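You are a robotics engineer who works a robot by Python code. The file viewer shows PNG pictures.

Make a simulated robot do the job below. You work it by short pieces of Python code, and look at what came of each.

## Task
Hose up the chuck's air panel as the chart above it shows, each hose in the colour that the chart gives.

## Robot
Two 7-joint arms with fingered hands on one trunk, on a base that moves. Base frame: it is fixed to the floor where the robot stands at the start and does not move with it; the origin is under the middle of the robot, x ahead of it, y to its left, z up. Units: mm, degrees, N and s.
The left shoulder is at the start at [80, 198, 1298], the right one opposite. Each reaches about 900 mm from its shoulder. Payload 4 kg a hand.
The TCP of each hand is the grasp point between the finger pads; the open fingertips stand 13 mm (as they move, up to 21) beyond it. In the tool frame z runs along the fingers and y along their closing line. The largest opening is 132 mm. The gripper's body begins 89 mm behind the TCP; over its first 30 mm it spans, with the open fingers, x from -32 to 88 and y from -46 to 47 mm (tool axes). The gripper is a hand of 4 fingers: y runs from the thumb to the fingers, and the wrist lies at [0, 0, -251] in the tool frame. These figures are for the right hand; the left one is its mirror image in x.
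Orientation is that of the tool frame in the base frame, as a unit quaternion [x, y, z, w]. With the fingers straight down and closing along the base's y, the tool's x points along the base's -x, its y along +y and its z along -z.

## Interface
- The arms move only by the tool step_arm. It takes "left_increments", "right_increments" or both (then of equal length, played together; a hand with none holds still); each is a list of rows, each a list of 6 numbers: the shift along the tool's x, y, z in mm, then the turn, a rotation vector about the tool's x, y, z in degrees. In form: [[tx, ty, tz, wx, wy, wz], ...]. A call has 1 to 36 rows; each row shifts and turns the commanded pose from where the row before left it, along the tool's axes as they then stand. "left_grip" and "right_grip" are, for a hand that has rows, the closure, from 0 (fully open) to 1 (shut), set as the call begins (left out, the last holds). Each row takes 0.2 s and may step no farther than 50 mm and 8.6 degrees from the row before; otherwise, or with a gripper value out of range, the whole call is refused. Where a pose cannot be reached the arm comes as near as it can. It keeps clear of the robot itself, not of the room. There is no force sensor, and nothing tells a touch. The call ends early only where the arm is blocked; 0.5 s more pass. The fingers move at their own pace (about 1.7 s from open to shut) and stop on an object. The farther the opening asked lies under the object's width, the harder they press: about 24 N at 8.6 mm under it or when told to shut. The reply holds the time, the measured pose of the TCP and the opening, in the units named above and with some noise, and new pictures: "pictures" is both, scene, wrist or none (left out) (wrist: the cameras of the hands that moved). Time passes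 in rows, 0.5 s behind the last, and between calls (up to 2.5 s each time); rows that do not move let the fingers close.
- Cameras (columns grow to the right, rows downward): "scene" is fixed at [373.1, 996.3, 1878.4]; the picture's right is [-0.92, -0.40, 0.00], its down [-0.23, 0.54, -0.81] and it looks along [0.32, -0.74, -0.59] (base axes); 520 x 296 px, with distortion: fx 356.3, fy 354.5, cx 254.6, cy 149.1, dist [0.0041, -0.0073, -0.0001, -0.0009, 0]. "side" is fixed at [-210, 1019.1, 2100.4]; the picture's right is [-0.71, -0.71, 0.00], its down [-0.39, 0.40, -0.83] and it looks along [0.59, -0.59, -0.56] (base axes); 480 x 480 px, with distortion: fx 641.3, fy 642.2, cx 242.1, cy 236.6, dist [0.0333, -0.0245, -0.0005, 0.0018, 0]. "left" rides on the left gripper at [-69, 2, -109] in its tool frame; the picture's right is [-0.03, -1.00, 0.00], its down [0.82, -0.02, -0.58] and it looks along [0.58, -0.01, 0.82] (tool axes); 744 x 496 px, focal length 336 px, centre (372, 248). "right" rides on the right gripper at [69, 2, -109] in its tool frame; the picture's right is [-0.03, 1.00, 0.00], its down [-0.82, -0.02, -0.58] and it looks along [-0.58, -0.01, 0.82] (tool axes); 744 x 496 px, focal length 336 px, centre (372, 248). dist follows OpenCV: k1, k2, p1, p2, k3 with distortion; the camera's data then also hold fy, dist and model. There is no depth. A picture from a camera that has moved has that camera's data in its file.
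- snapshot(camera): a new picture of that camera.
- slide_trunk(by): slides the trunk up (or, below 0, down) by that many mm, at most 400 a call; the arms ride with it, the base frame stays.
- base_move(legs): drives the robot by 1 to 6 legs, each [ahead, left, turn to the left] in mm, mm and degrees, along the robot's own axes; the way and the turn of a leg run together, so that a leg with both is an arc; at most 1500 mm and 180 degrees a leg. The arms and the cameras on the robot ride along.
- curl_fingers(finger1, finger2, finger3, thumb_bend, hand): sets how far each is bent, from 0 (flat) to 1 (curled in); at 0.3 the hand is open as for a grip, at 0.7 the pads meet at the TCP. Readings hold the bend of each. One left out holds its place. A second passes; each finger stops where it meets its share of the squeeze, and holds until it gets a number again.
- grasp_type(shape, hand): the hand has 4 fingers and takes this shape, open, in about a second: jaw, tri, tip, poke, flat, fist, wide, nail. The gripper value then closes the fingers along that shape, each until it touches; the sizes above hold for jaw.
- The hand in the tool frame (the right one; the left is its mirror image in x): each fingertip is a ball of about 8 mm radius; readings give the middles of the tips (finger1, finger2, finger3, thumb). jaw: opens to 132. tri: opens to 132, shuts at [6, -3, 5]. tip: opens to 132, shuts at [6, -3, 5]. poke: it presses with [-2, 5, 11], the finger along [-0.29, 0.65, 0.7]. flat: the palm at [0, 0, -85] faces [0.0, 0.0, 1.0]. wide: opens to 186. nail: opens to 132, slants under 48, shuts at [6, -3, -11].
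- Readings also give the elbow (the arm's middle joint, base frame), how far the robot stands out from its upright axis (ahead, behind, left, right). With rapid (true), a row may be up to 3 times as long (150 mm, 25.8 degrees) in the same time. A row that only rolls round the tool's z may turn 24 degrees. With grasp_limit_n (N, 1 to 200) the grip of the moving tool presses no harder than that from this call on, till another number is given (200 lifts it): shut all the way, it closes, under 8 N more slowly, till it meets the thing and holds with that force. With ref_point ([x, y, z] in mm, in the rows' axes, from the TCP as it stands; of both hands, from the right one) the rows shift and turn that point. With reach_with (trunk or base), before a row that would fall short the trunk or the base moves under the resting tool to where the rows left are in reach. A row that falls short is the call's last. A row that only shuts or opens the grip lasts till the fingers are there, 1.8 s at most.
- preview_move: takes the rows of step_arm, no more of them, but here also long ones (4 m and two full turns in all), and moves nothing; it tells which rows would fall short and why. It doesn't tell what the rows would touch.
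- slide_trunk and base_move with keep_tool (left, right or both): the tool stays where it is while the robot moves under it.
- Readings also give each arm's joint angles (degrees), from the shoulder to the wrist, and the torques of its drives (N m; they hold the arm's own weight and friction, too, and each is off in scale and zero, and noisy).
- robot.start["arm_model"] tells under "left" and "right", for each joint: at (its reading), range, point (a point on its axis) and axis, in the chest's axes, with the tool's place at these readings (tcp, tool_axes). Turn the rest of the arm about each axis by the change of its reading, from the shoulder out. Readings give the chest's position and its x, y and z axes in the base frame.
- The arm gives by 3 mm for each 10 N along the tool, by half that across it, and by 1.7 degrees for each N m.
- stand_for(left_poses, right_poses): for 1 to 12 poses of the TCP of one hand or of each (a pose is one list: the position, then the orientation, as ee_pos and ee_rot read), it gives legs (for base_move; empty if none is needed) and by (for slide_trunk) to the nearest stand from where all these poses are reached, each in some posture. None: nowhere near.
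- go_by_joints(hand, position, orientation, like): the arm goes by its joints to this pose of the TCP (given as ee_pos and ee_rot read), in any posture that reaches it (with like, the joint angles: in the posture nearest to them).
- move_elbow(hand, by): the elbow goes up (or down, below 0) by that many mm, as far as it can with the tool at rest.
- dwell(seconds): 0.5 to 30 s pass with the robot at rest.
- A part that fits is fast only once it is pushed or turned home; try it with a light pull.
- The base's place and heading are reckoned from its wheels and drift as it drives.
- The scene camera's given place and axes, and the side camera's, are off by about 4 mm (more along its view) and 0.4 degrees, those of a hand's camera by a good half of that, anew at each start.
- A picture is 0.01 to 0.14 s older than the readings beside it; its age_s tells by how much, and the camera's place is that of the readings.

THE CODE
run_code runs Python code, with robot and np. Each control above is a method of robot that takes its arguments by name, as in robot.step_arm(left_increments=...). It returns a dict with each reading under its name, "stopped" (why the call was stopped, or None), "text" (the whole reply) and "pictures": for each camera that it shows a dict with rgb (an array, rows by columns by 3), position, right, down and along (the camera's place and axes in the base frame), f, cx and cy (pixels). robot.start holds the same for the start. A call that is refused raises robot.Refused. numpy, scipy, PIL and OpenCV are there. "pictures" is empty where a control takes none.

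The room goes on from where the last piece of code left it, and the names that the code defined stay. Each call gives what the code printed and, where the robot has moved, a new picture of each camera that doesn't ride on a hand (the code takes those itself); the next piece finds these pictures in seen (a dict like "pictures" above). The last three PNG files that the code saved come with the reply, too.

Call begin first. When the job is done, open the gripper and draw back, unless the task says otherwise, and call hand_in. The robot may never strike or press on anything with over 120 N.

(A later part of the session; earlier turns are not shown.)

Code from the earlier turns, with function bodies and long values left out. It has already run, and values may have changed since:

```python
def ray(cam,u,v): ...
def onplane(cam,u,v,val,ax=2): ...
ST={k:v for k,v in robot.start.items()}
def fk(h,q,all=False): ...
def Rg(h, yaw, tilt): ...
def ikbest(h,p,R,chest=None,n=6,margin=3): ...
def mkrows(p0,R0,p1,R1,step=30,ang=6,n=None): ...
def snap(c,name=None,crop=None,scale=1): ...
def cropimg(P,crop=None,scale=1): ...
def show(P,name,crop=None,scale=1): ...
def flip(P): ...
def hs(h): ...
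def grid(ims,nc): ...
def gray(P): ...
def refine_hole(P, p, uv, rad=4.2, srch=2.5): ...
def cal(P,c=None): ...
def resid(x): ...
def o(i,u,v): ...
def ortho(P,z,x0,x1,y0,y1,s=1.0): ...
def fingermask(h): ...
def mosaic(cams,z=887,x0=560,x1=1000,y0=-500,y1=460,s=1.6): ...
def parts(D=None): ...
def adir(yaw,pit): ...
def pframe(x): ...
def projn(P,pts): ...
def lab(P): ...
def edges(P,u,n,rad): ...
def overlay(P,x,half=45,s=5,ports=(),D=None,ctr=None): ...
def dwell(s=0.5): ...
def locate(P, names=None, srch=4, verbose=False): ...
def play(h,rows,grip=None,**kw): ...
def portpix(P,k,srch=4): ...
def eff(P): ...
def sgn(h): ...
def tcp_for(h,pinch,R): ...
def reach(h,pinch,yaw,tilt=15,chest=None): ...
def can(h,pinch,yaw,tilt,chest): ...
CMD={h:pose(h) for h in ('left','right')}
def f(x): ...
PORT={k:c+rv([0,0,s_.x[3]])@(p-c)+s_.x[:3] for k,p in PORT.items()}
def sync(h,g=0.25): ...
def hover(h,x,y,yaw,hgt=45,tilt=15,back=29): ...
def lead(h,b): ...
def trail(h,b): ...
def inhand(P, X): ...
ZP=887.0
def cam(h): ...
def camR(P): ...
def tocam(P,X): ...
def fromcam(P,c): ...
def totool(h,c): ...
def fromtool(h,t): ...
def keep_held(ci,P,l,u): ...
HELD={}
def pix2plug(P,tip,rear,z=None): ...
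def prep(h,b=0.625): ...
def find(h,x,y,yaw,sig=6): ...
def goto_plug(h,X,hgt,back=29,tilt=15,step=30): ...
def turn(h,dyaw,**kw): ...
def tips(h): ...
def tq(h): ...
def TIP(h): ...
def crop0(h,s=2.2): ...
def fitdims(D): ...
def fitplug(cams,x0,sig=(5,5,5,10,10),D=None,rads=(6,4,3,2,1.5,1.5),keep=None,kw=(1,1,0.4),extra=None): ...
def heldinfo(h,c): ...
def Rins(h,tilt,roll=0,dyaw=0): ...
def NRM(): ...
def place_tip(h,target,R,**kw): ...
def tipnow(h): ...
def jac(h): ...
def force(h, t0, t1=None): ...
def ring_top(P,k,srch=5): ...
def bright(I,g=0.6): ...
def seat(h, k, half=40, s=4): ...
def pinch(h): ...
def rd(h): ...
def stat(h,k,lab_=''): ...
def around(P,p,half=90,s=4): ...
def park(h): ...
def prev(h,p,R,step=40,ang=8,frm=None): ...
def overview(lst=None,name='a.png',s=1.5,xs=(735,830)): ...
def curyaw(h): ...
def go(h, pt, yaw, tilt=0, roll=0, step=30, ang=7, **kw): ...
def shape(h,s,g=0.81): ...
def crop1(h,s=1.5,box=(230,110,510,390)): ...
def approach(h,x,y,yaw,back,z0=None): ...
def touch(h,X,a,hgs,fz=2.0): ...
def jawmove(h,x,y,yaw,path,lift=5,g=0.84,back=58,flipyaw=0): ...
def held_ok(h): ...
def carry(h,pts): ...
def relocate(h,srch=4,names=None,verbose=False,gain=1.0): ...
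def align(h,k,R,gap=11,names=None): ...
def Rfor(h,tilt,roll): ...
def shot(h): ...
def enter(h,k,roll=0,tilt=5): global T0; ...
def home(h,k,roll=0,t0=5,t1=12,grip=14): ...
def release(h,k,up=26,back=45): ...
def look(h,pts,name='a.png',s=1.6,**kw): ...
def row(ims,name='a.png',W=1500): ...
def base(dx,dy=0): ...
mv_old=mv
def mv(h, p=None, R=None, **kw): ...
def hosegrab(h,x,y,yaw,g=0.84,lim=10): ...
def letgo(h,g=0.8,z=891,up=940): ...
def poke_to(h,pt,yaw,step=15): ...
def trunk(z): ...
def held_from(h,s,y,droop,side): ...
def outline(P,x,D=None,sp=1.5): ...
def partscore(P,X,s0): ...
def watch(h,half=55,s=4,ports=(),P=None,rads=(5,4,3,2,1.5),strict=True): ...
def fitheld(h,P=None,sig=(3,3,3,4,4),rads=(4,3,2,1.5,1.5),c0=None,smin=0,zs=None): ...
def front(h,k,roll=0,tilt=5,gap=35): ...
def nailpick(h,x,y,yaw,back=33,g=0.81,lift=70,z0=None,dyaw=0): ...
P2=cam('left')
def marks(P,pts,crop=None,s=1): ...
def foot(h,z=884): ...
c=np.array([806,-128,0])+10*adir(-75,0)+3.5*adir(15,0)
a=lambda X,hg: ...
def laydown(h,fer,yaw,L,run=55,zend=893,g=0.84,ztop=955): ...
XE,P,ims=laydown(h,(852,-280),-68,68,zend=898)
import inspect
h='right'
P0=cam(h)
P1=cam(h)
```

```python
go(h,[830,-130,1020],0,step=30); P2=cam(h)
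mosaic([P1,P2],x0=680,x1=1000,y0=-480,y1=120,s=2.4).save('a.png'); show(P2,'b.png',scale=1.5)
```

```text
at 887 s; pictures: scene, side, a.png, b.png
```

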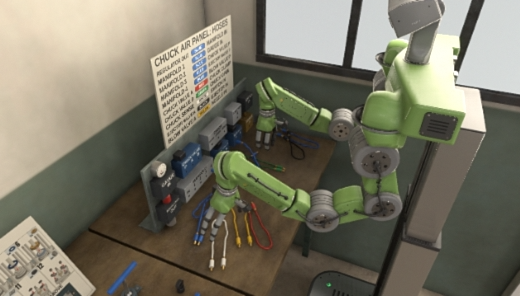

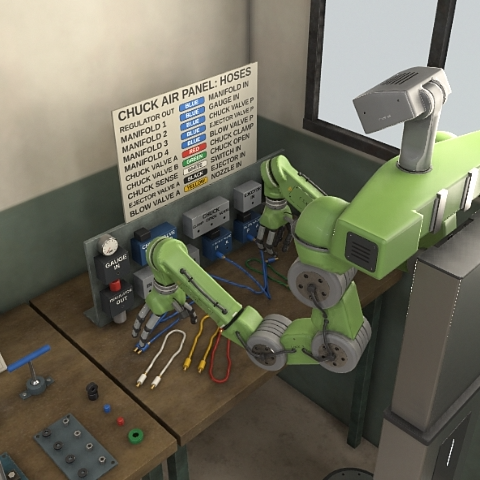

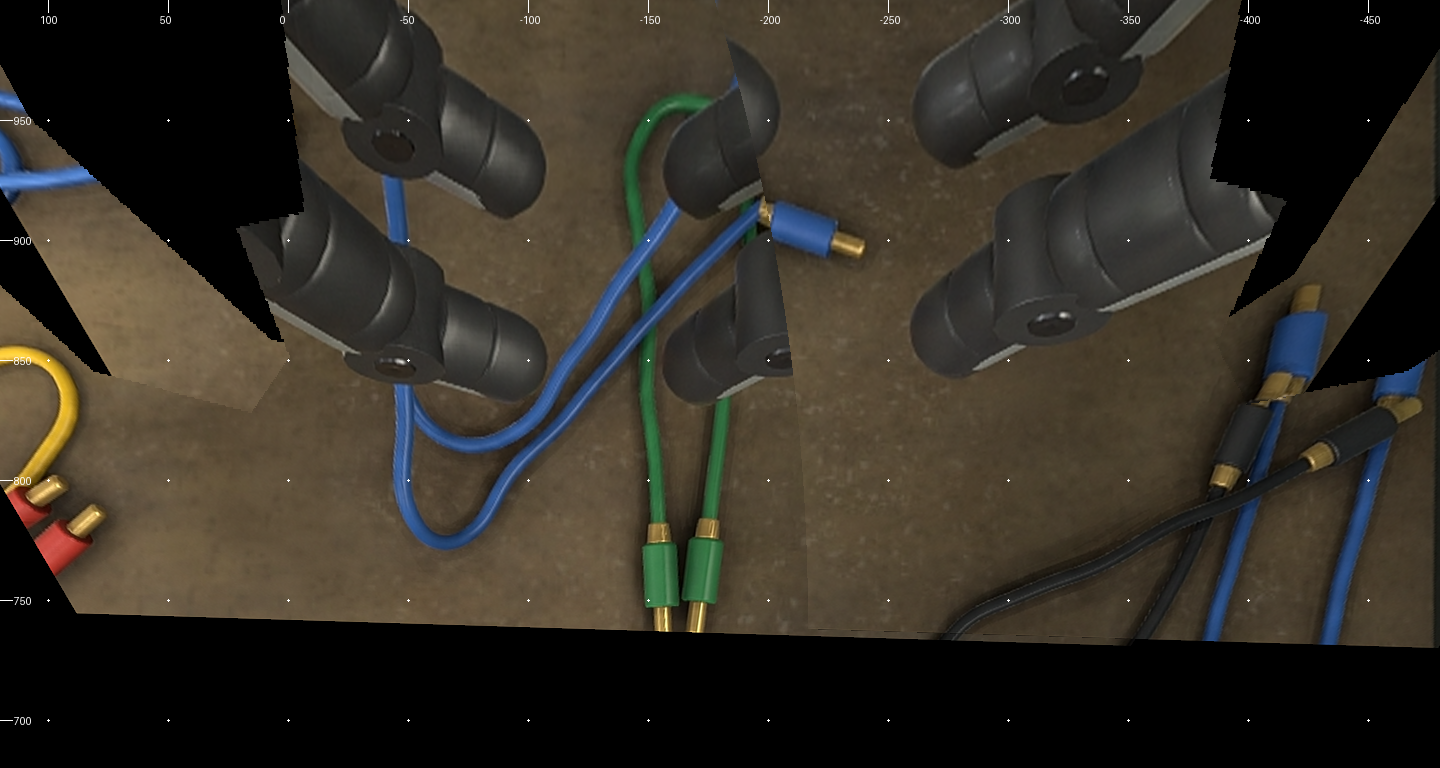

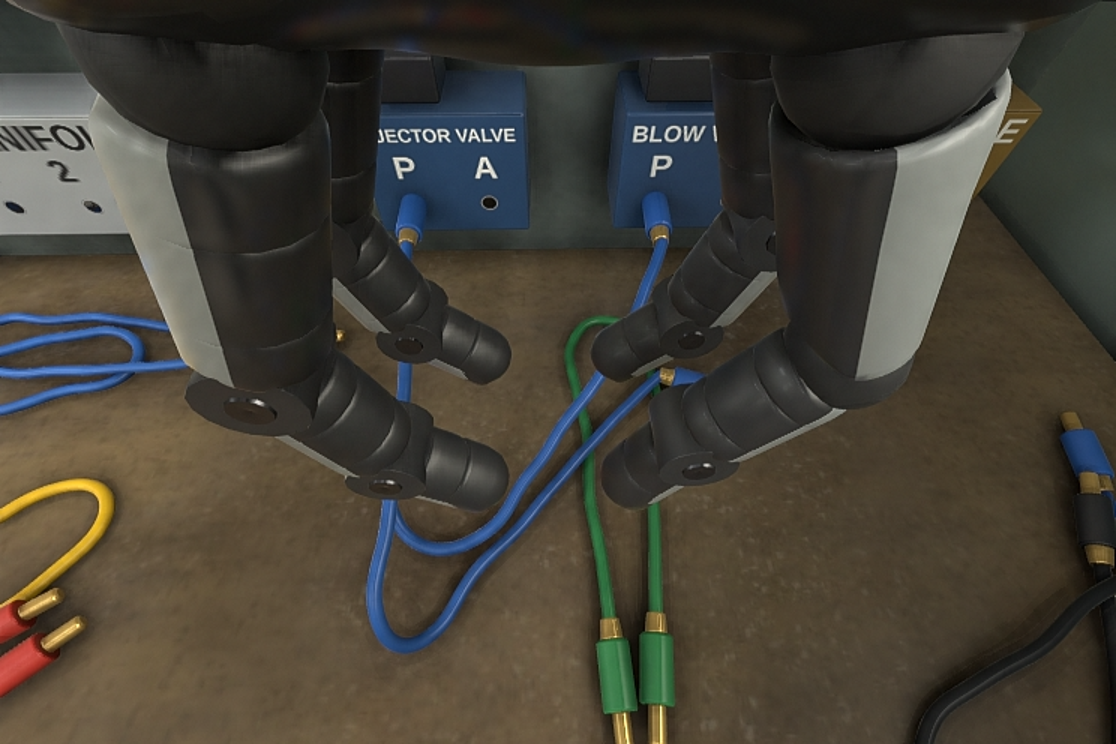

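```python
h='right'
go(h,[850,-260,1010],0,step=30)
shape(h,'nail',0.81); print(ST[h+'_width'],tips(h))
go(h,[860,-262,965],-107,step=30,ang=8)
P,X,a=approach(h,895.8,-240.1,-107.8,-6)
show(P,'a.png',scale=1.5)
```

```text
23.4 [[ 18.   19.2 -11.2]
 [-18.6  18.5 -11. ]
 [-17.8 -17.9 -10.6]
 [ 19.6 -20.7 -11.1]]
plug [ 896.3  -239.06  887.   -107.41   -0.07] q 0.75
plug [ 897.06 -239.2   887.02 -107.67   -0.23] q 0.75
at 898 s; pictures: scene, side, a.png
```

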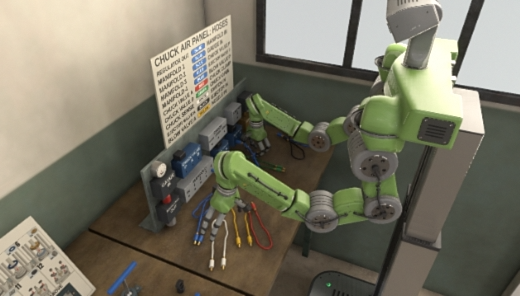

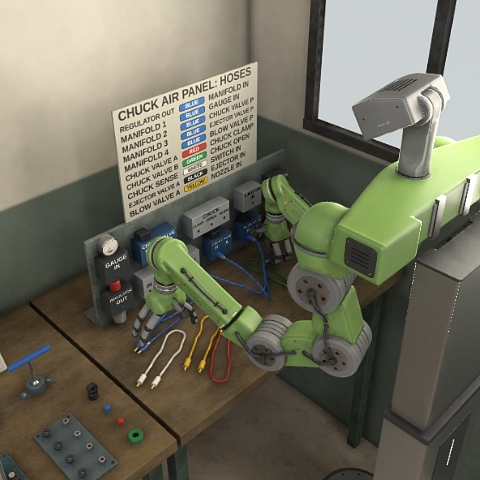

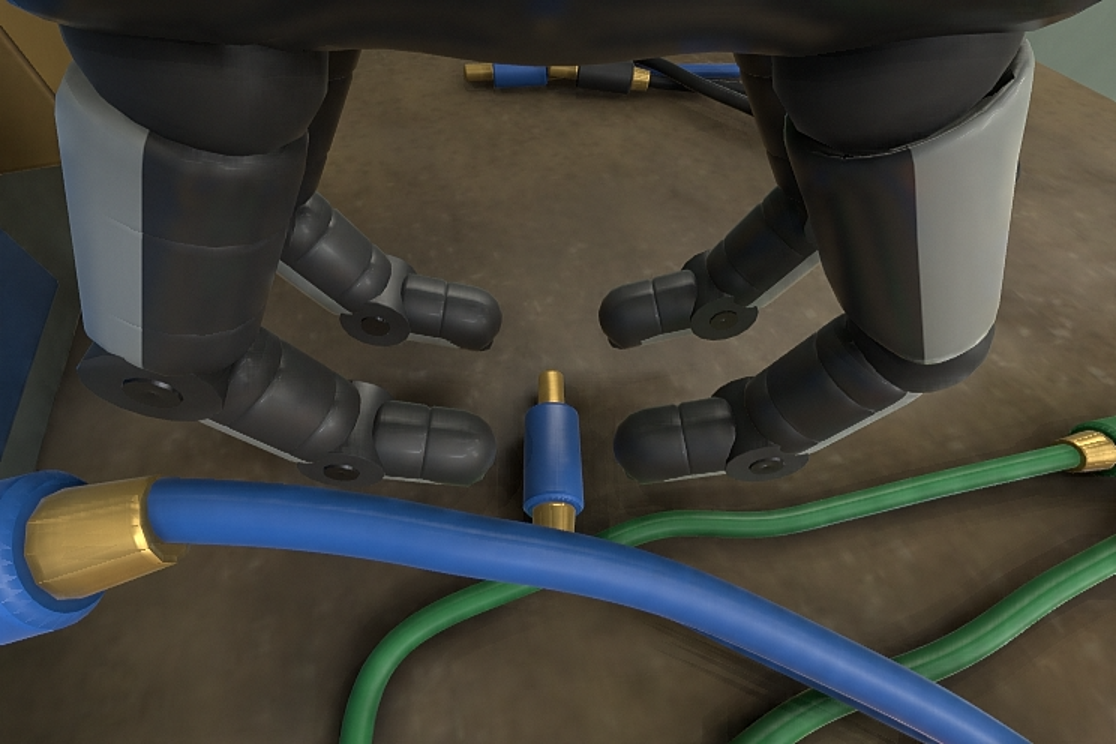

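```python
def nailclose(h,X,back,hgs=(1,0,-1,-2),lim=5):
    a=lambda X,hg: np.array([X[0],X[1],ZP+hg])-back*adir(X[3],0)
    go(h,a(X,4.5),X[3]); t0=tq(h); log=[]
    for hg in hgs:
        R=CMD[h][1]; mv(h,tcp_for(h,a(X,hg),R),R); F=force(h,t0); log.append(round(F[2],1))
        if hg<=0 and F[2]<-3: break
    print('down at',hg,log)
    play(h,[[0]*6],grip=1.0,grasp_limit_n=lim); dwell(1.5); print(tips(h)[:,1])
nailclose(h,X,-8); ims=[crop1(h)]
mv(h,CMD[h][0]+[0,0,10],step=5); ims.append(crop1(h)); print(tips(h)[:,1])
row(ims)
```

```text
down at -2 [np.float64(0.3), np.float64(-1.8), np.float64(-1.5), np.float64(-3.6)]
[ 12.3   4.7  -6.2 -12.5]
[ 12.3   4.7  -6.2 -12.5]
at 904 s; pictures: scene, side, a.png
```

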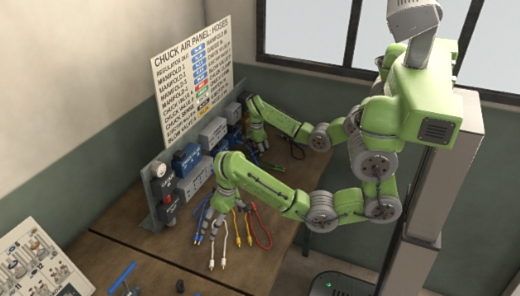

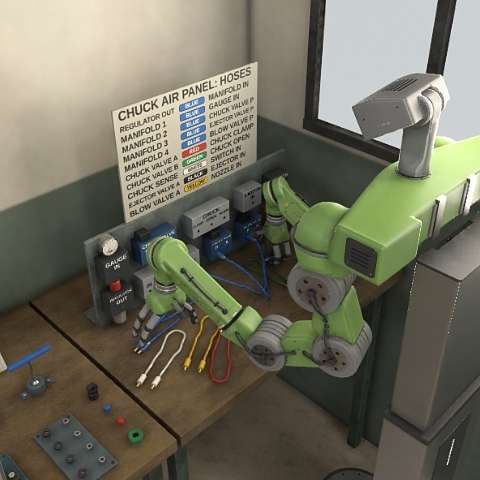

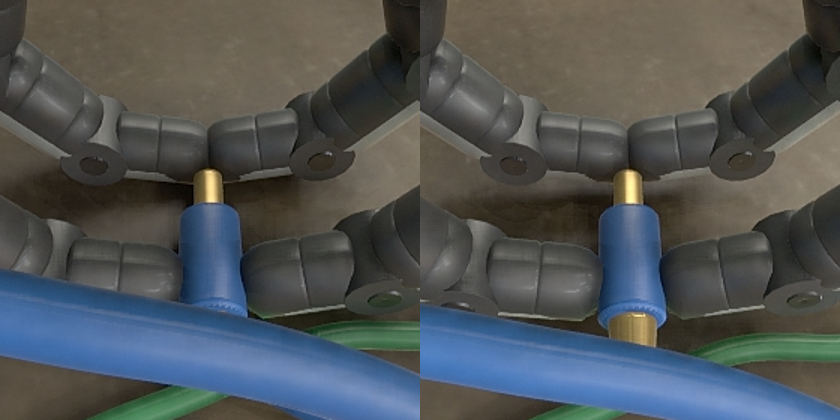

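```python
go(h,[880,-285,897],-90,step=10,ang=5); ims=[crop1(h)]
go(h,[856,-318,895],-70,step=10,ang=5); P=cam(h); print(tips(h)[:,1])
show(P,'a.png',scale=1.5)
```

```text
[ 12.3   4.7  -6.2 -12.5]
at 907 s; pictures: scene, side, a.png
```

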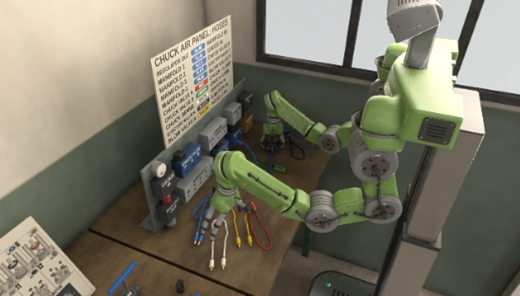

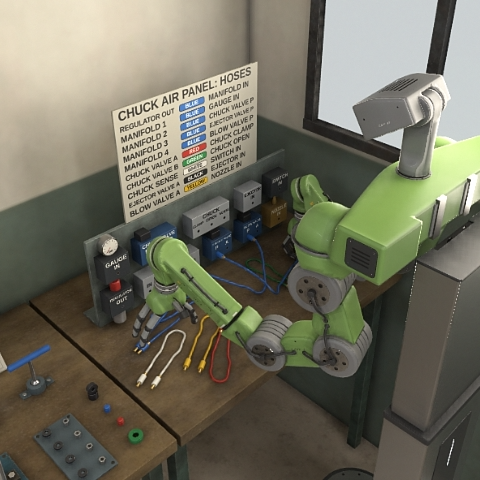

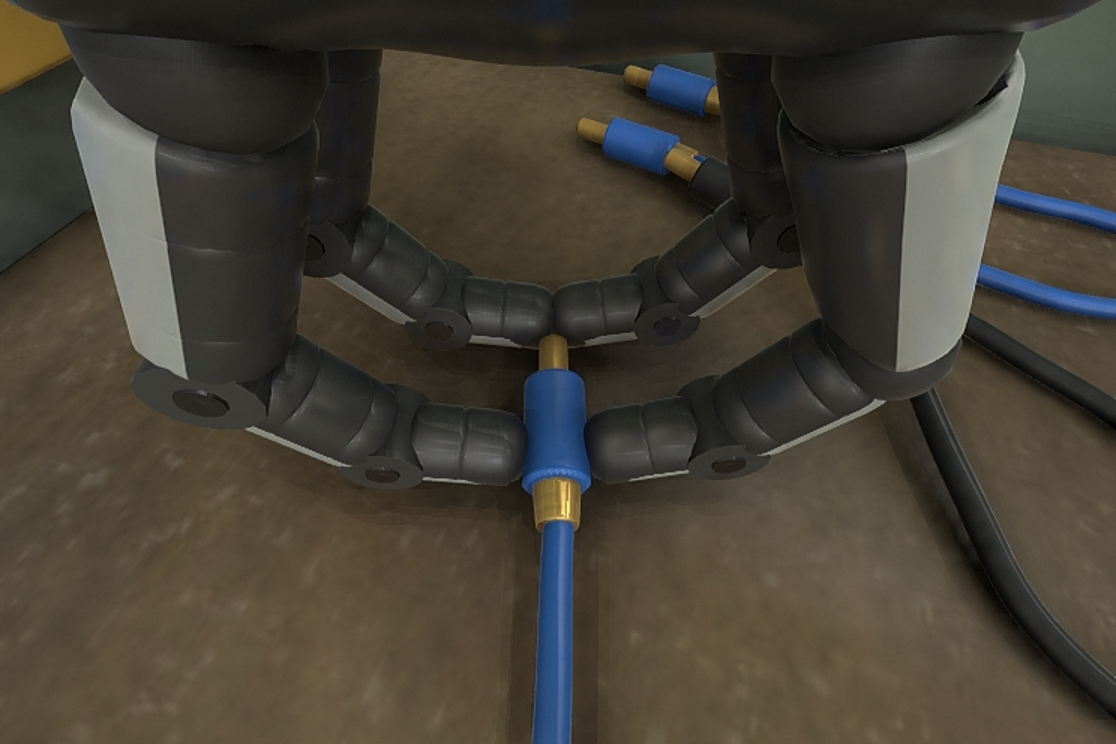

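```python
go(h,[856,-318,886.3],-70,step=4)
play(h,[[0]*6],grip=0.835,grasp_limit_n=20); print(tips(h)[:,1]); ims=[crop1(h)]
d=adir(-70,0)
go(h,np.array([856,-318,888])-20*d,-70,step=7); ims.append(crop1(h))
go(h,np.array([856,-318,888])-40*d,-70,step=7); ims.append(crop1(h))
P=cam(h); X0=np.r_[np.array([856,-318,ZP])-8*d,-70,0]
X,q=fitplug([P],X0,sig=(8,8,0.2,12,0.5),rads=(10,8,6,4,3,2,1.5)); print(X0,X,q)
row(ims)
```

```text
[ 23.   19.1 -18.6 -19.3]
[ 853.26 -310.48  887.    -70.      0.  ] [ 856.09 -306.86  887.    -65.04    0.  ] 0.13334678973085318
at 912 s; pictures: scene, side, a.png
```

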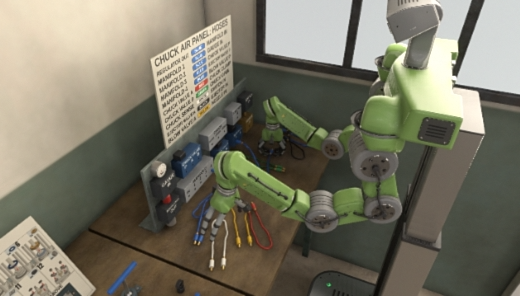

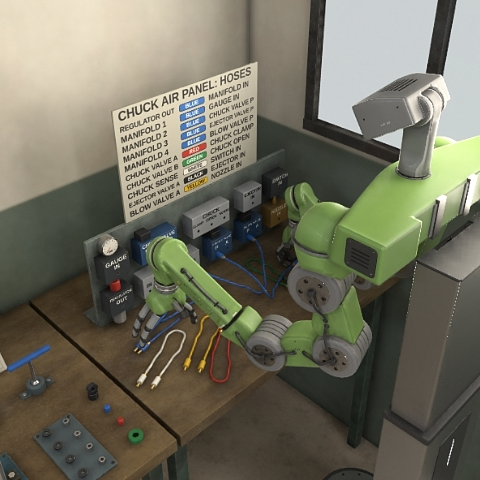

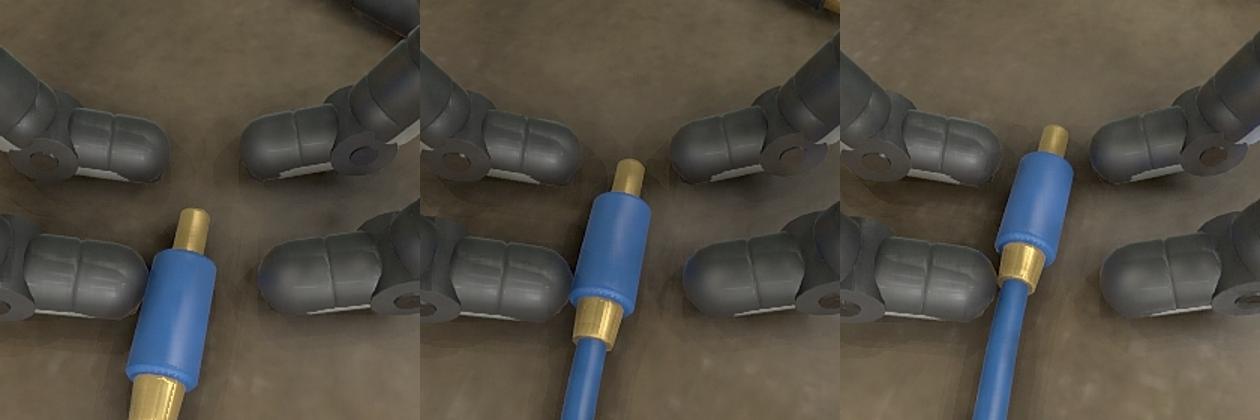

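```python
x,y,yw=pix2plug(P,(373,197),(348,298)); X,q=fitplug([P],[x,y,ZP,yw,0],sig=(4,4,0.2,6,0.5)); print(X,q)
def s_now(h,X): return (X[:3]-pinch(h))@adir(curyaw(h),0)
print(s_now(h,X))
go(h,pinch(h)-(33-s_now(h,X))*d,-70,step=6); P=cam(h); X,q=fitplug([P],X,sig=(5,5,0.2,8,0.5),rads=(10,8,6,4,3,2,1.5)); print(X,q,s_now(h,X))
overlay(P,X,120,2.5).save('a.png')
```

```text
[ 842.65 -289.34  887.02  -82.67   -0.12] 0.8228890844828178
8.684866044305835
[ 844.83 -285.79  887.01  -71.21   -0.11] 0.12508214770575163 30.479917535391756
at 913 s; pictures: scene, side, a.png
```

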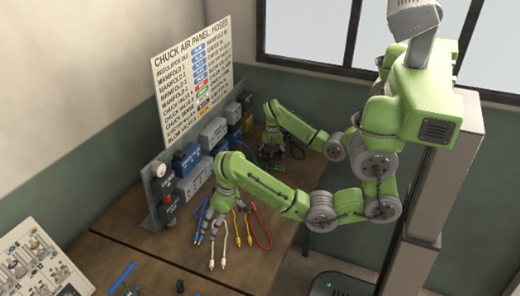

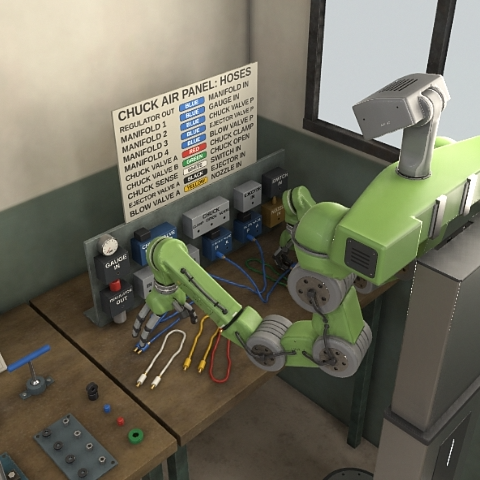

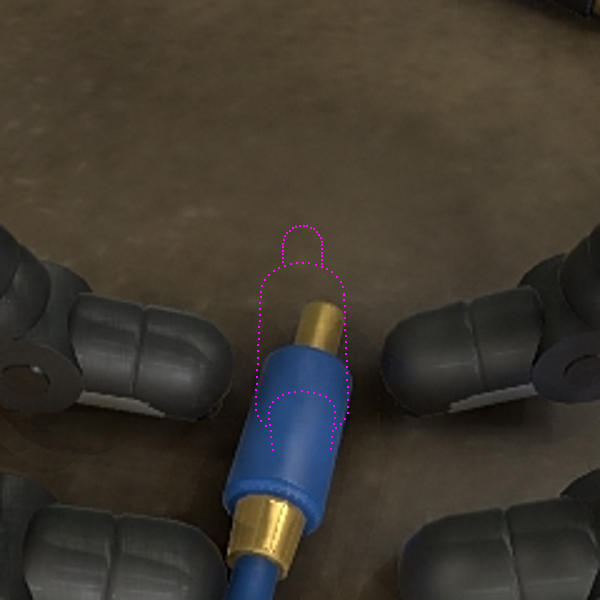

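```python
go(h,pinch(h)*[1,1,0]+[0,0,886.5],-70,step=4)
play(h,[[0]*6],grip=1.0,grasp_limit_n=5); dwell(1.2); print(tips(h)[:,1]); ims=[crop1(h)]
go(h,[822,-300,890],-75,step=10); ims.append(crop1(h)); print(tips(h)[:,1]); row(ims,'b.png')
L='left'
print(pinch(L),curyaw(L),ST['left_joint angles'])
shape(L,'jaw',0.8)
go(L,[790,150,1010],-75,step=35,ang=8)
go(L,[770,40,1000],-90,step=30,ang=8)
PL=cam(L); show(PL,'a.png',scale=1.5)
```

```text
[ 13.7   7.9 -14.8  -8.9]
[ 13.7   7.9 -14.8  -9.3]
[ 807.78  301.18 1009.22] -9.72586678132159 [17.2, -18.4, 74.2, 70.8, 113.8, 161.0, -5.8]
at 924 s; pictures: scene, side, b.png, a.png
```

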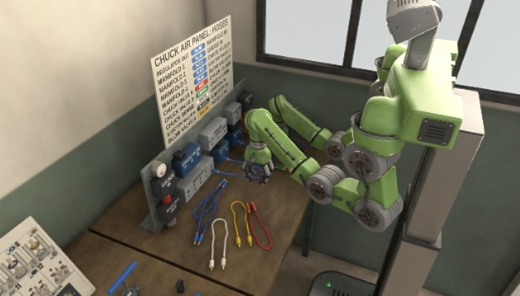

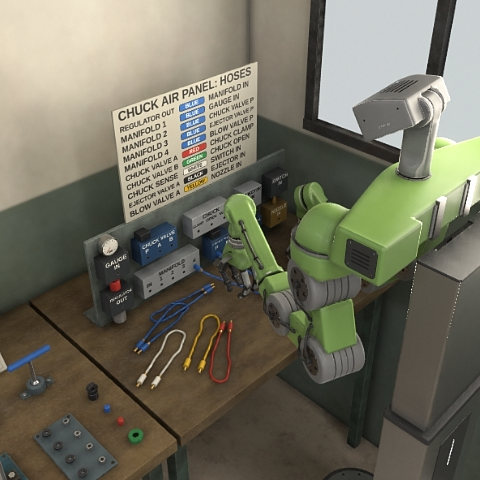

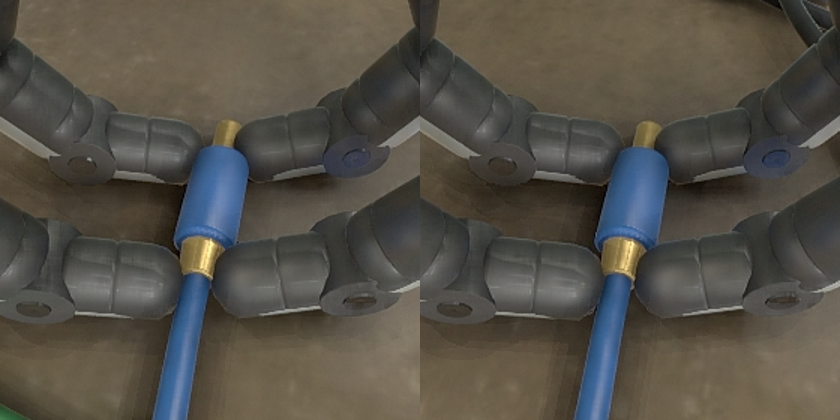

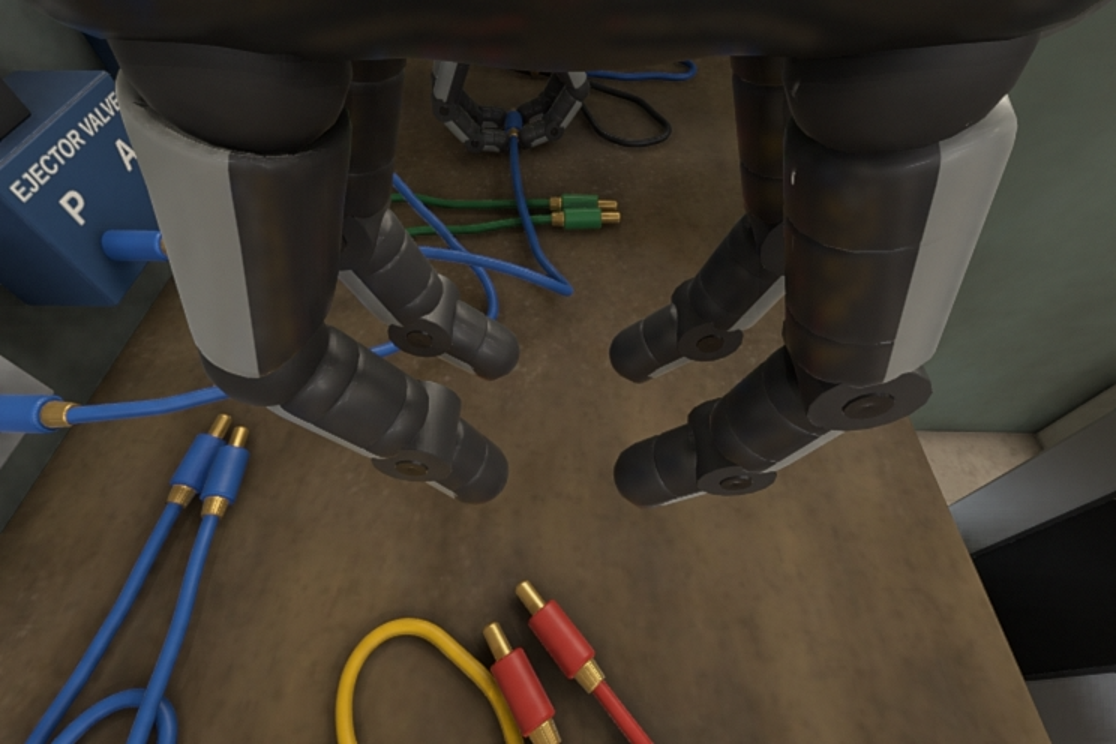

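```python
for z in (884,895): print([onplane(PL,u/1.5,v/1.5,z).round(0).tolist() for u,v in [(520,200),(535,250),(568,288),(520,272),(490,300)]])
play(L,[[0]*6],grip=0.97,grasp_limit_n=10)
go(L,[765,-35,940],-90,step=20); PL2=cam(L); show(PL2,'a.png',scale=1.5)
```

```text
[[805.0, -189.0, 884.0], [791.0, -135.0, 884.0], [769.0, -100.0, 884.0], [800.0, -114.0, 884.0], [817.0, -89.0, 884.0]]
[[803.0, -174.0, 895.0], [790.0, -123.0, 895.0], [769.0, -89.0, 895.0], [799.0, -102.0, 895.0], [815.0, -79.0, 895.0]]
at 927 s; pictures: scene, side, a.png
```

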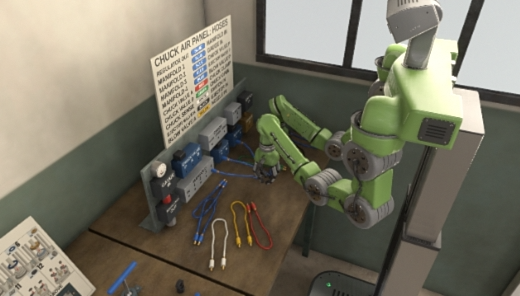

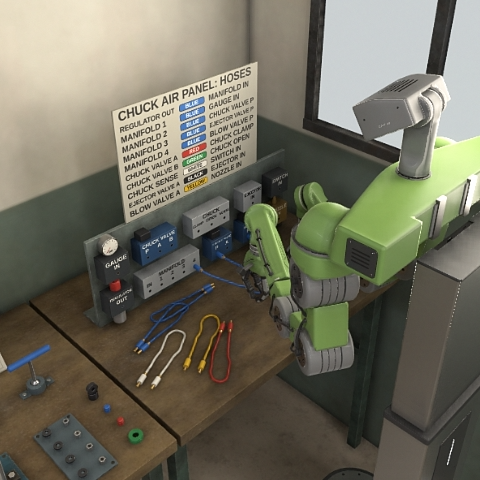

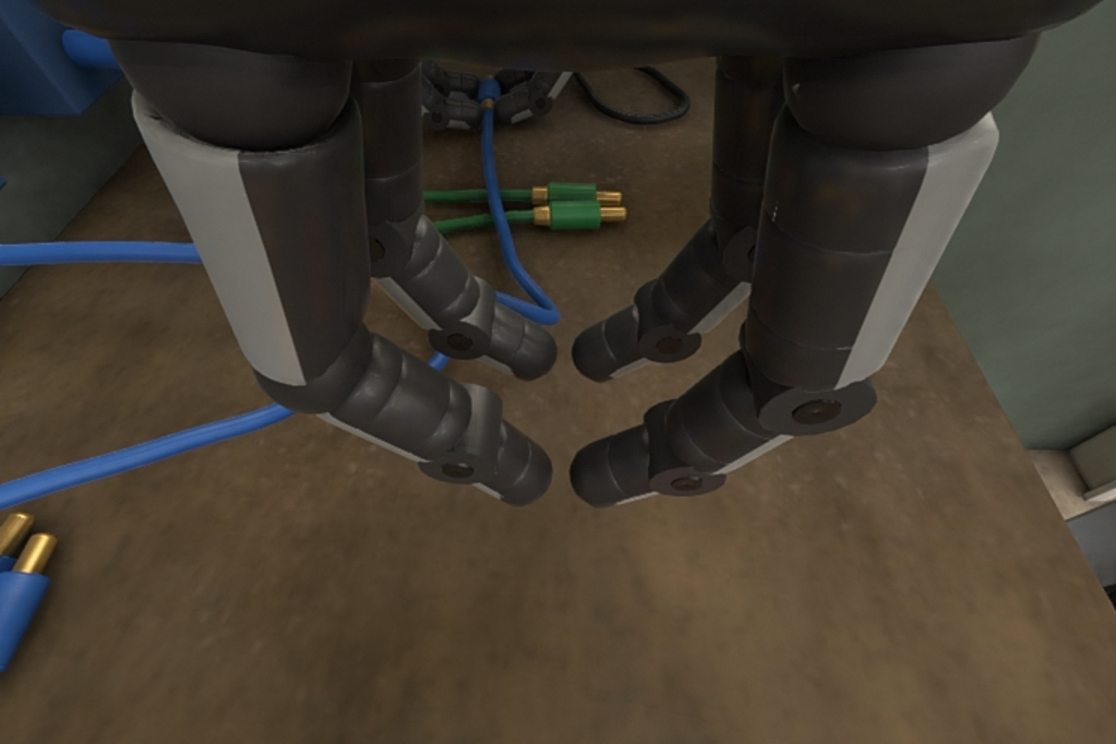

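```python
def tri2(obs):
    A=np.zeros((3,3)); b=np.zeros(3)
    for P,u,v in obs:
        o,d=ray(P,u,v); d=d/np.linalg.norm(d); M=np.eye(3)-np.outer(d,d); A+=M; b+=M@o
    return np.linalg.solve(A,b)
ap=tri2([(PL,568/1.5,289/1.5),(PL2,553/1.5,317/1.5)]); print(ap)
go(L,[775,-60,915],-90,step=12); go(L,[775,ap[1]+22,891],-90,step=8); ims=[crop1(L)]
row(ims)
```

```text
[769.2  -81.17 902.58]
at 930 s; pictures: scene, side, a.png
```

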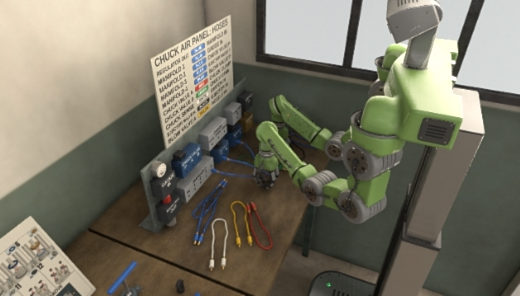

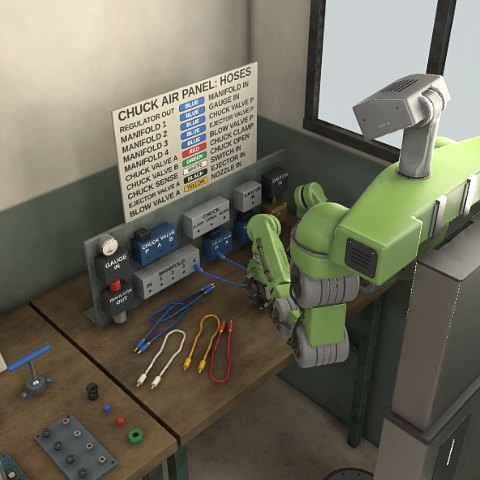

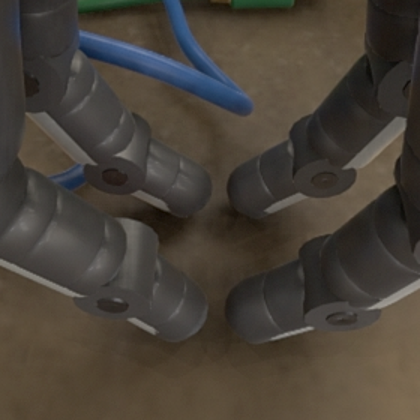

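```python
go(L,[768,-73,900],-90,step=6); ims=[crop1(L)]
h='right'; p=pinch(h); yw=curyaw(h); d=adir(yw,0)
go(h,[p[0],p[1],887],yw,step=4); play(h,[[0]*6],grip=0.85,grasp_limit_n=20); print(tips(h)[:,1]); ims.append(crop1(h))
go(h,np.array([p[0],p[1],888])-24*d,yw,step=6); ims.append(crop1(h)); ims.append(crop1(L)); row(ims)
```

```text
[ 19.5  20.2 -17.3 -20.5]
at 934 s; pictures: scene, side, a.png
```

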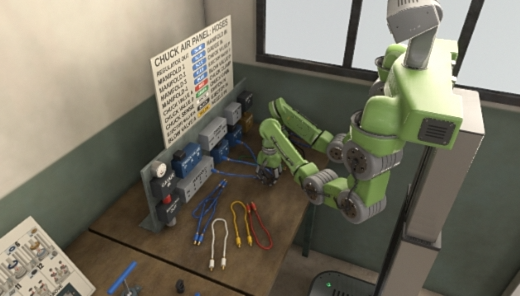

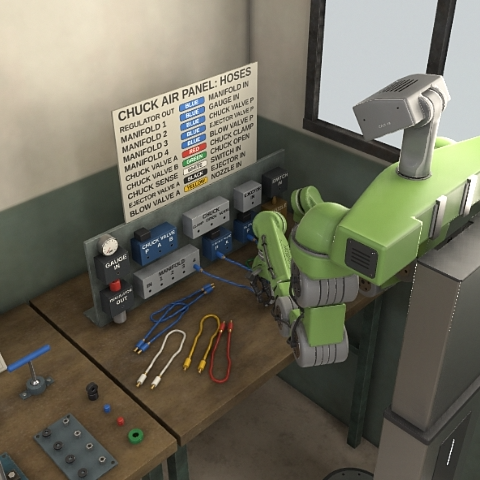

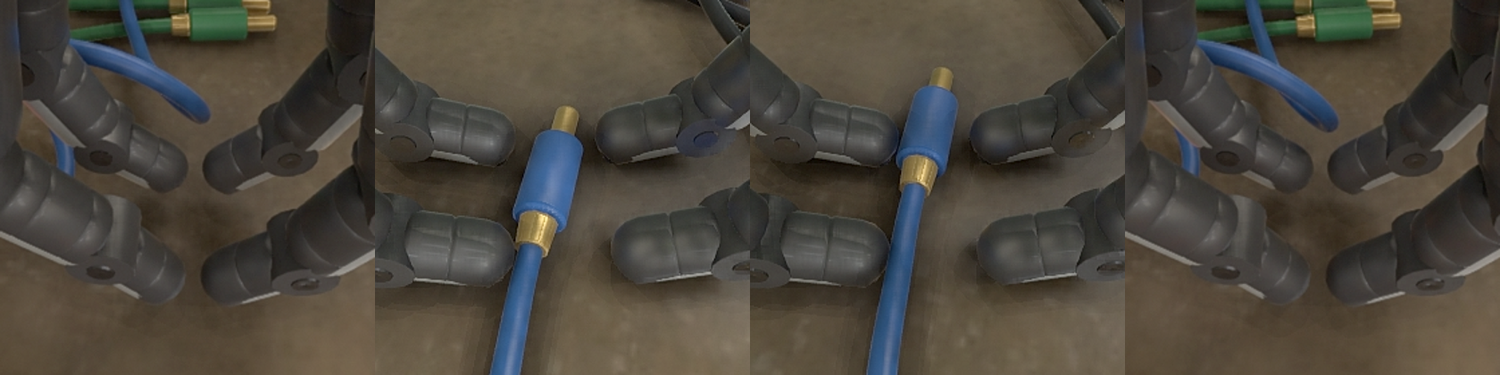

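```python
P=cam(h); x,y,yw2=pix2plug(P,(373.4,163),(351.7,249)); X,q=fitplug([P],[x,y,ZP,yw2,0],sig=(4,4,0.2,6,0.5)); s=s_now(h,X); print(X,q,s)
if s<32: go(h,pinch(h)-(33.5-s)*d,yw,step=5); P=cam(h); X,q=fitplug([P],X,sig=(4,4,0.2,6,0.5)); s=s_now(h,X); print(X,q,s)
t0=tq(h); p=pinch(h); log=[]
for hg in (0,-1,-2):
    R=CMD[h][1]; mv(h,tcp_for(h,[p[0],p[1],ZP+hg],R),R); F=force(h,t0); log.append(round(F[2],1))
    if F[2]<-3: break
print(hg,log)
play(h,[[0]*6],grip=1.0,grasp_limit_n=5); dwell(1.5); print(tips(h)[:,1])
HELD[h]=held_from(h,s,0,1,0)
go(L,[768,-45,900],-90,step=15); go(L,[768,0,1000],-90,step=25); go(L,[790,300,1010],-30,step=40,ang=8)
mv(h,CMD[h][0]+[0,0,16],step=8); ims=[watch(h,56,3,rads=(8,6,4,3,2,1.5))]
mv(h,CMD[h][0]+[0,0,50],step=12); ims.append(watch(h,56,3)); row(ims)
```

```text
[ 819.4  -305.25  887.01  -86.16   -0.11] 0.8101917622703138 28.0179816450143
[ 818.27 -305.97  887.    -86.16   -0.26] 0.7615543281349044 33.89741015353473
-1 [np.float64(-2.8), np.float64(-4.8)]
[  9.1  13.5 -13.1  -9.1]
held q 0.90 s 34.5 y -0.2 z -11.1 droop 1.4 side -0.7
held q 0.88 s 34.9 y -0.2 z -11.0 droop 2.0 side -0.8
at 945 s; pictures: scene, side, a.png
```

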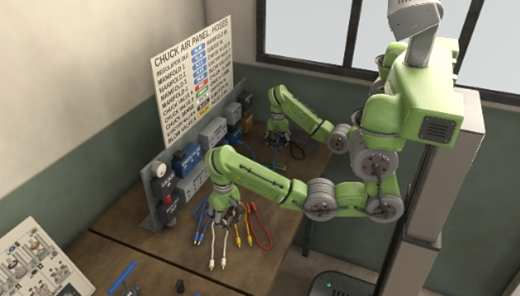

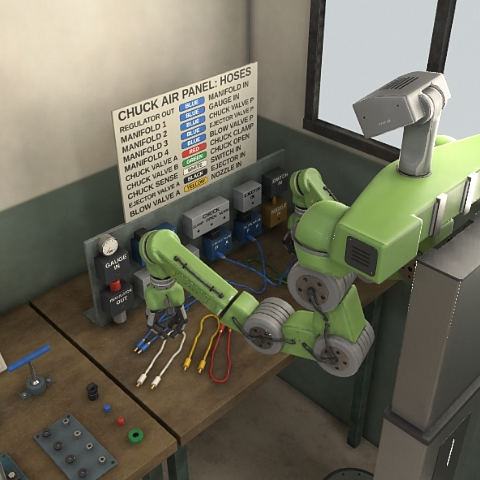

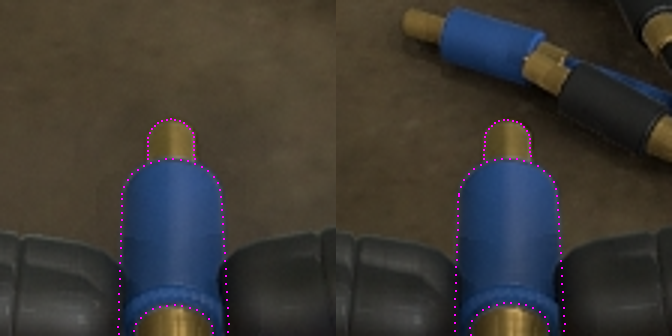

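```python
go(L,[800,400,1120],-20,tilt=20,step=40)
carry(h,[(840,-230,1000,-60),(860,-150,1035,-30),(860,-70,1040,0)])
ims=[watch(h,56,3)]
base(0,110); held_ok(h); ims.append(watch(h,56,3))
P=cam(h); show(P,'b.png',scale=1.3); row(ims); print(pinch(h),pinch(L))
for tl in (5,12):
    R=Rins(h,tl,-20); p=tcp_for(h,PORT['M3']-20*NRM(),R)
    print(robot.preview_move(right_increments=mkrows(*CMD[h],p,R,30,6))['text'][:300])
```

```text
left at [ 783.8  407.  1115.3] err [ 1.3   0.63 -3.24] [-0.3   0.17 -0.06] w 4.9 q [ 37. -11.  93.  49. 124. 165. -31.]
held q 0.86 s 35.0 y -0.1 z -10.9 droop 3.2 side -0.4
base [306.8, 108.6, 0.2] chest [310.4, 114.4, 1346.2]
held q 0.84 s 35.4 y -0.1 z -10.8 droop 3.1 side -1.0
[ 859.26   41.32 1039.88] [ 800.24  510.69 1118.06]
every row is in reach
right fingertips at the last pose, as now bent (base frame): [[928.0, 84.0, 950.0], [964.0, 89.0, 951.0], [964.0, 64.0, 961.0], [928.0, 66.0, 956.0]]
every row is in reach
right fingertips at the last pose, as now bent (base frame): [[929.0, 83.0, 946.0], [964.0, 89.0, 951.0], [964.0, 65.0, 961.0], [929.0, 65.0, 952.0]]
at 956 s; pictures: scene, side, b.png, a.png
```

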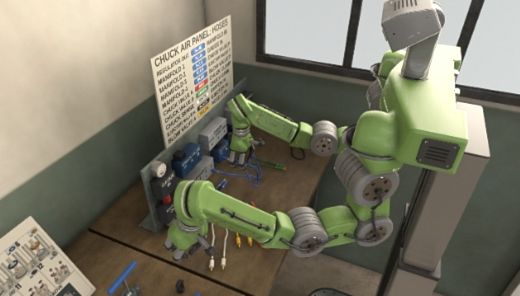

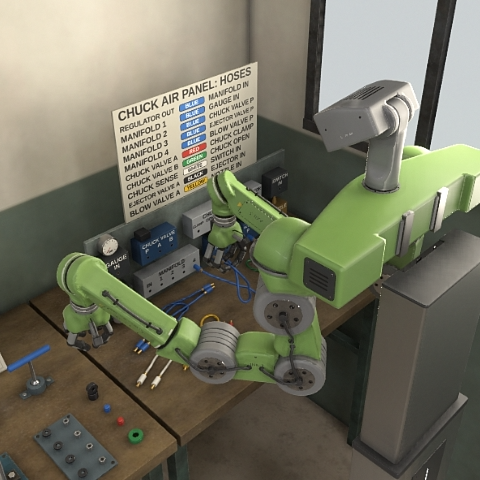

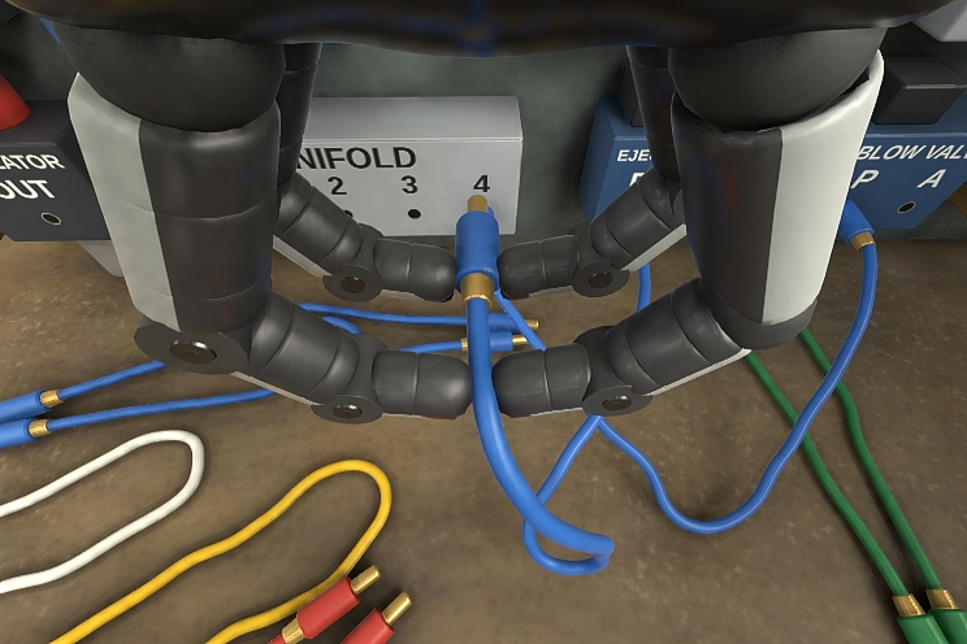

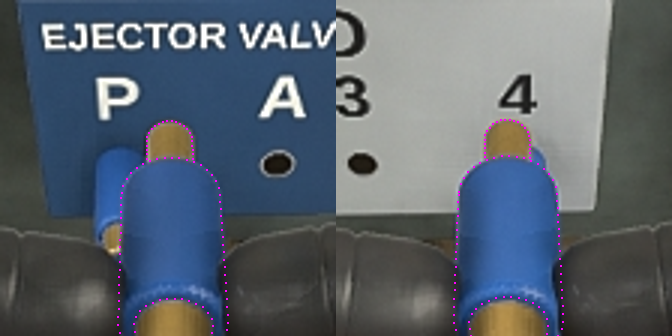

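```python
go(h,[870,78,1000],0,tilt=5,roll=-20,step=18,ang=5); held_ok(h)
im=front(h,'M3',roll=-20,tilt=5); P=cam(h); show(P,'b.png',scale=1.3); im.save('a.png')
```

```text
ports 1 shift [-1.48 -3.39 -0.47]
held q 0.87 s 35.1 y 0.2 z -11.0 droop 2.2 side -1.7
right at [914.8  73.8 940.8] err [ 1.19  3.36 -0.34] [0.11 0.25 0.25] w 6.7 q [-26.  29.  38.  34. 113. 129.  63.]
right at [917.3  74.2 940.4] err [-0.31  3.8  -0.74] [0.11 0.25 0.25] w 6.7 q [-25.  30.  37.  33. 113. 129.  63.]
right at [921.9  74.  943.5] err [0.29 3.63 2.36] [0.11 0.25 0.25] w 6.7 q [-25.  31.  36.  33. 114. 128.  63.]
align M3 [([1.1, 0.3, -1.2], 2), ([1.0, 0.2, -0.9], 3), ([1.0, 0.0, 0.3], 3)]
held q 0.88 s 35.2 y 0.2 z -10.6 droop 1.9 side -1.5
tip moved in hand [-0.17  0.09  0.14]
at 962 s; pictures: scene, side, b.png, a.png
```

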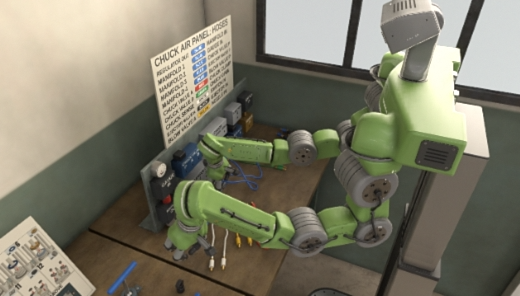

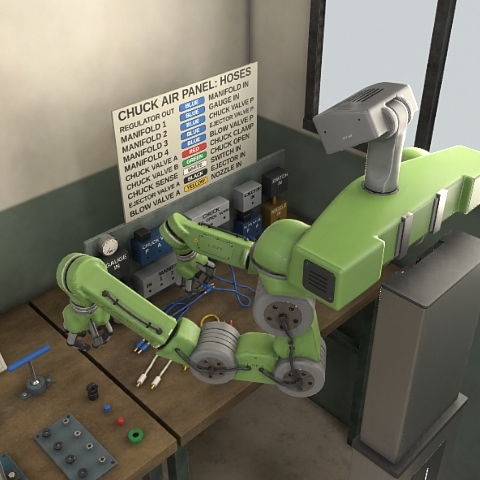

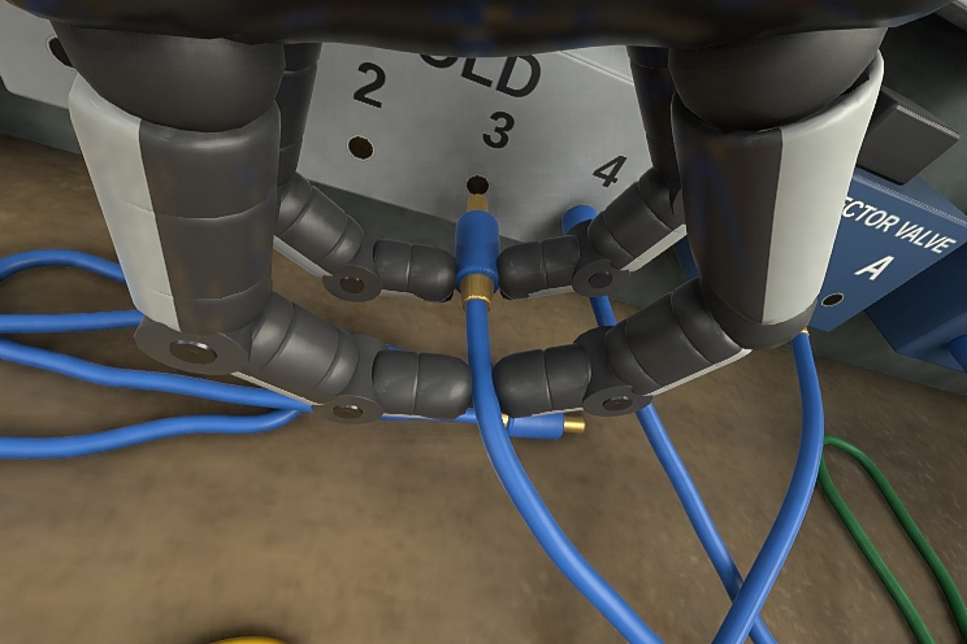

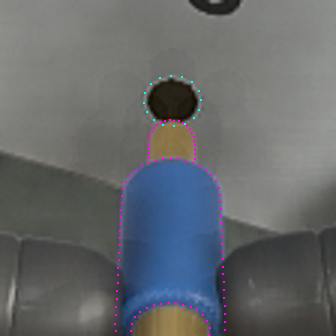

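```python
ims=enter(h,'M3',roll=-20,tilt=5); row(ims)
```

```text
right at [930.   73.5 943.1] err [0.58 3.11 1.81] [0.1  0.36 0.37] w 6.7 q [-25.  34.  33.  32. 115. 127.  64.]
cmd 2 depth 1.5 F [-0.73 -0.69  0.46]
cmd 5 depth 4.7 F [ 2.55 -0.12 -0.47]
at 964 s; pictures: scene, side, a.png
```

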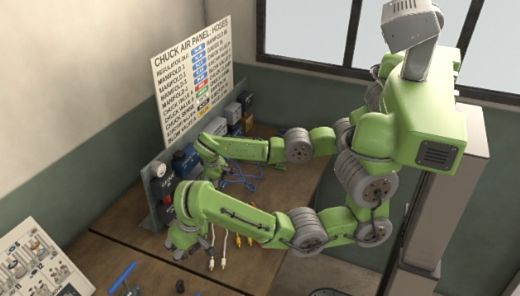

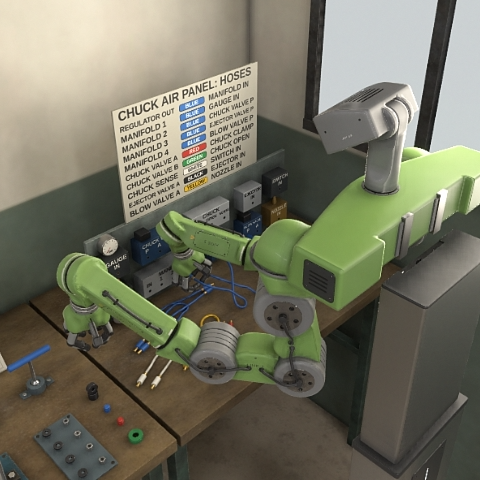

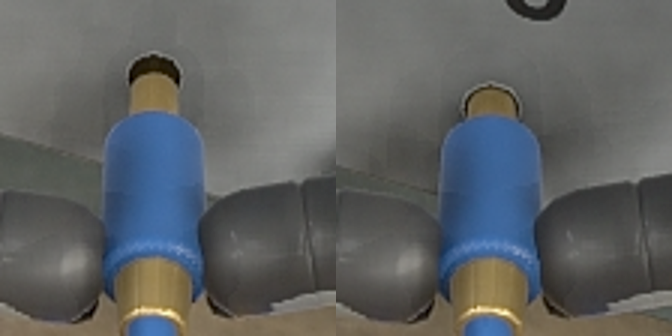

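```python
ims=home(h,'M3',roll=-20); row(ims)
```

```text
push ['7:4.4/4N', '9:7.4/5N', '11:9.9/7N', '13:9.6/9N', '15:10.6/12N', '17:12.3/15N', '19:15.6/11N', '21:15.7/14N']
pull ['15:15.9/1N', '11:14.3/-9N', '13.5:14.6/-5N']
at 971 s; pictures: scene, side, a.png
```

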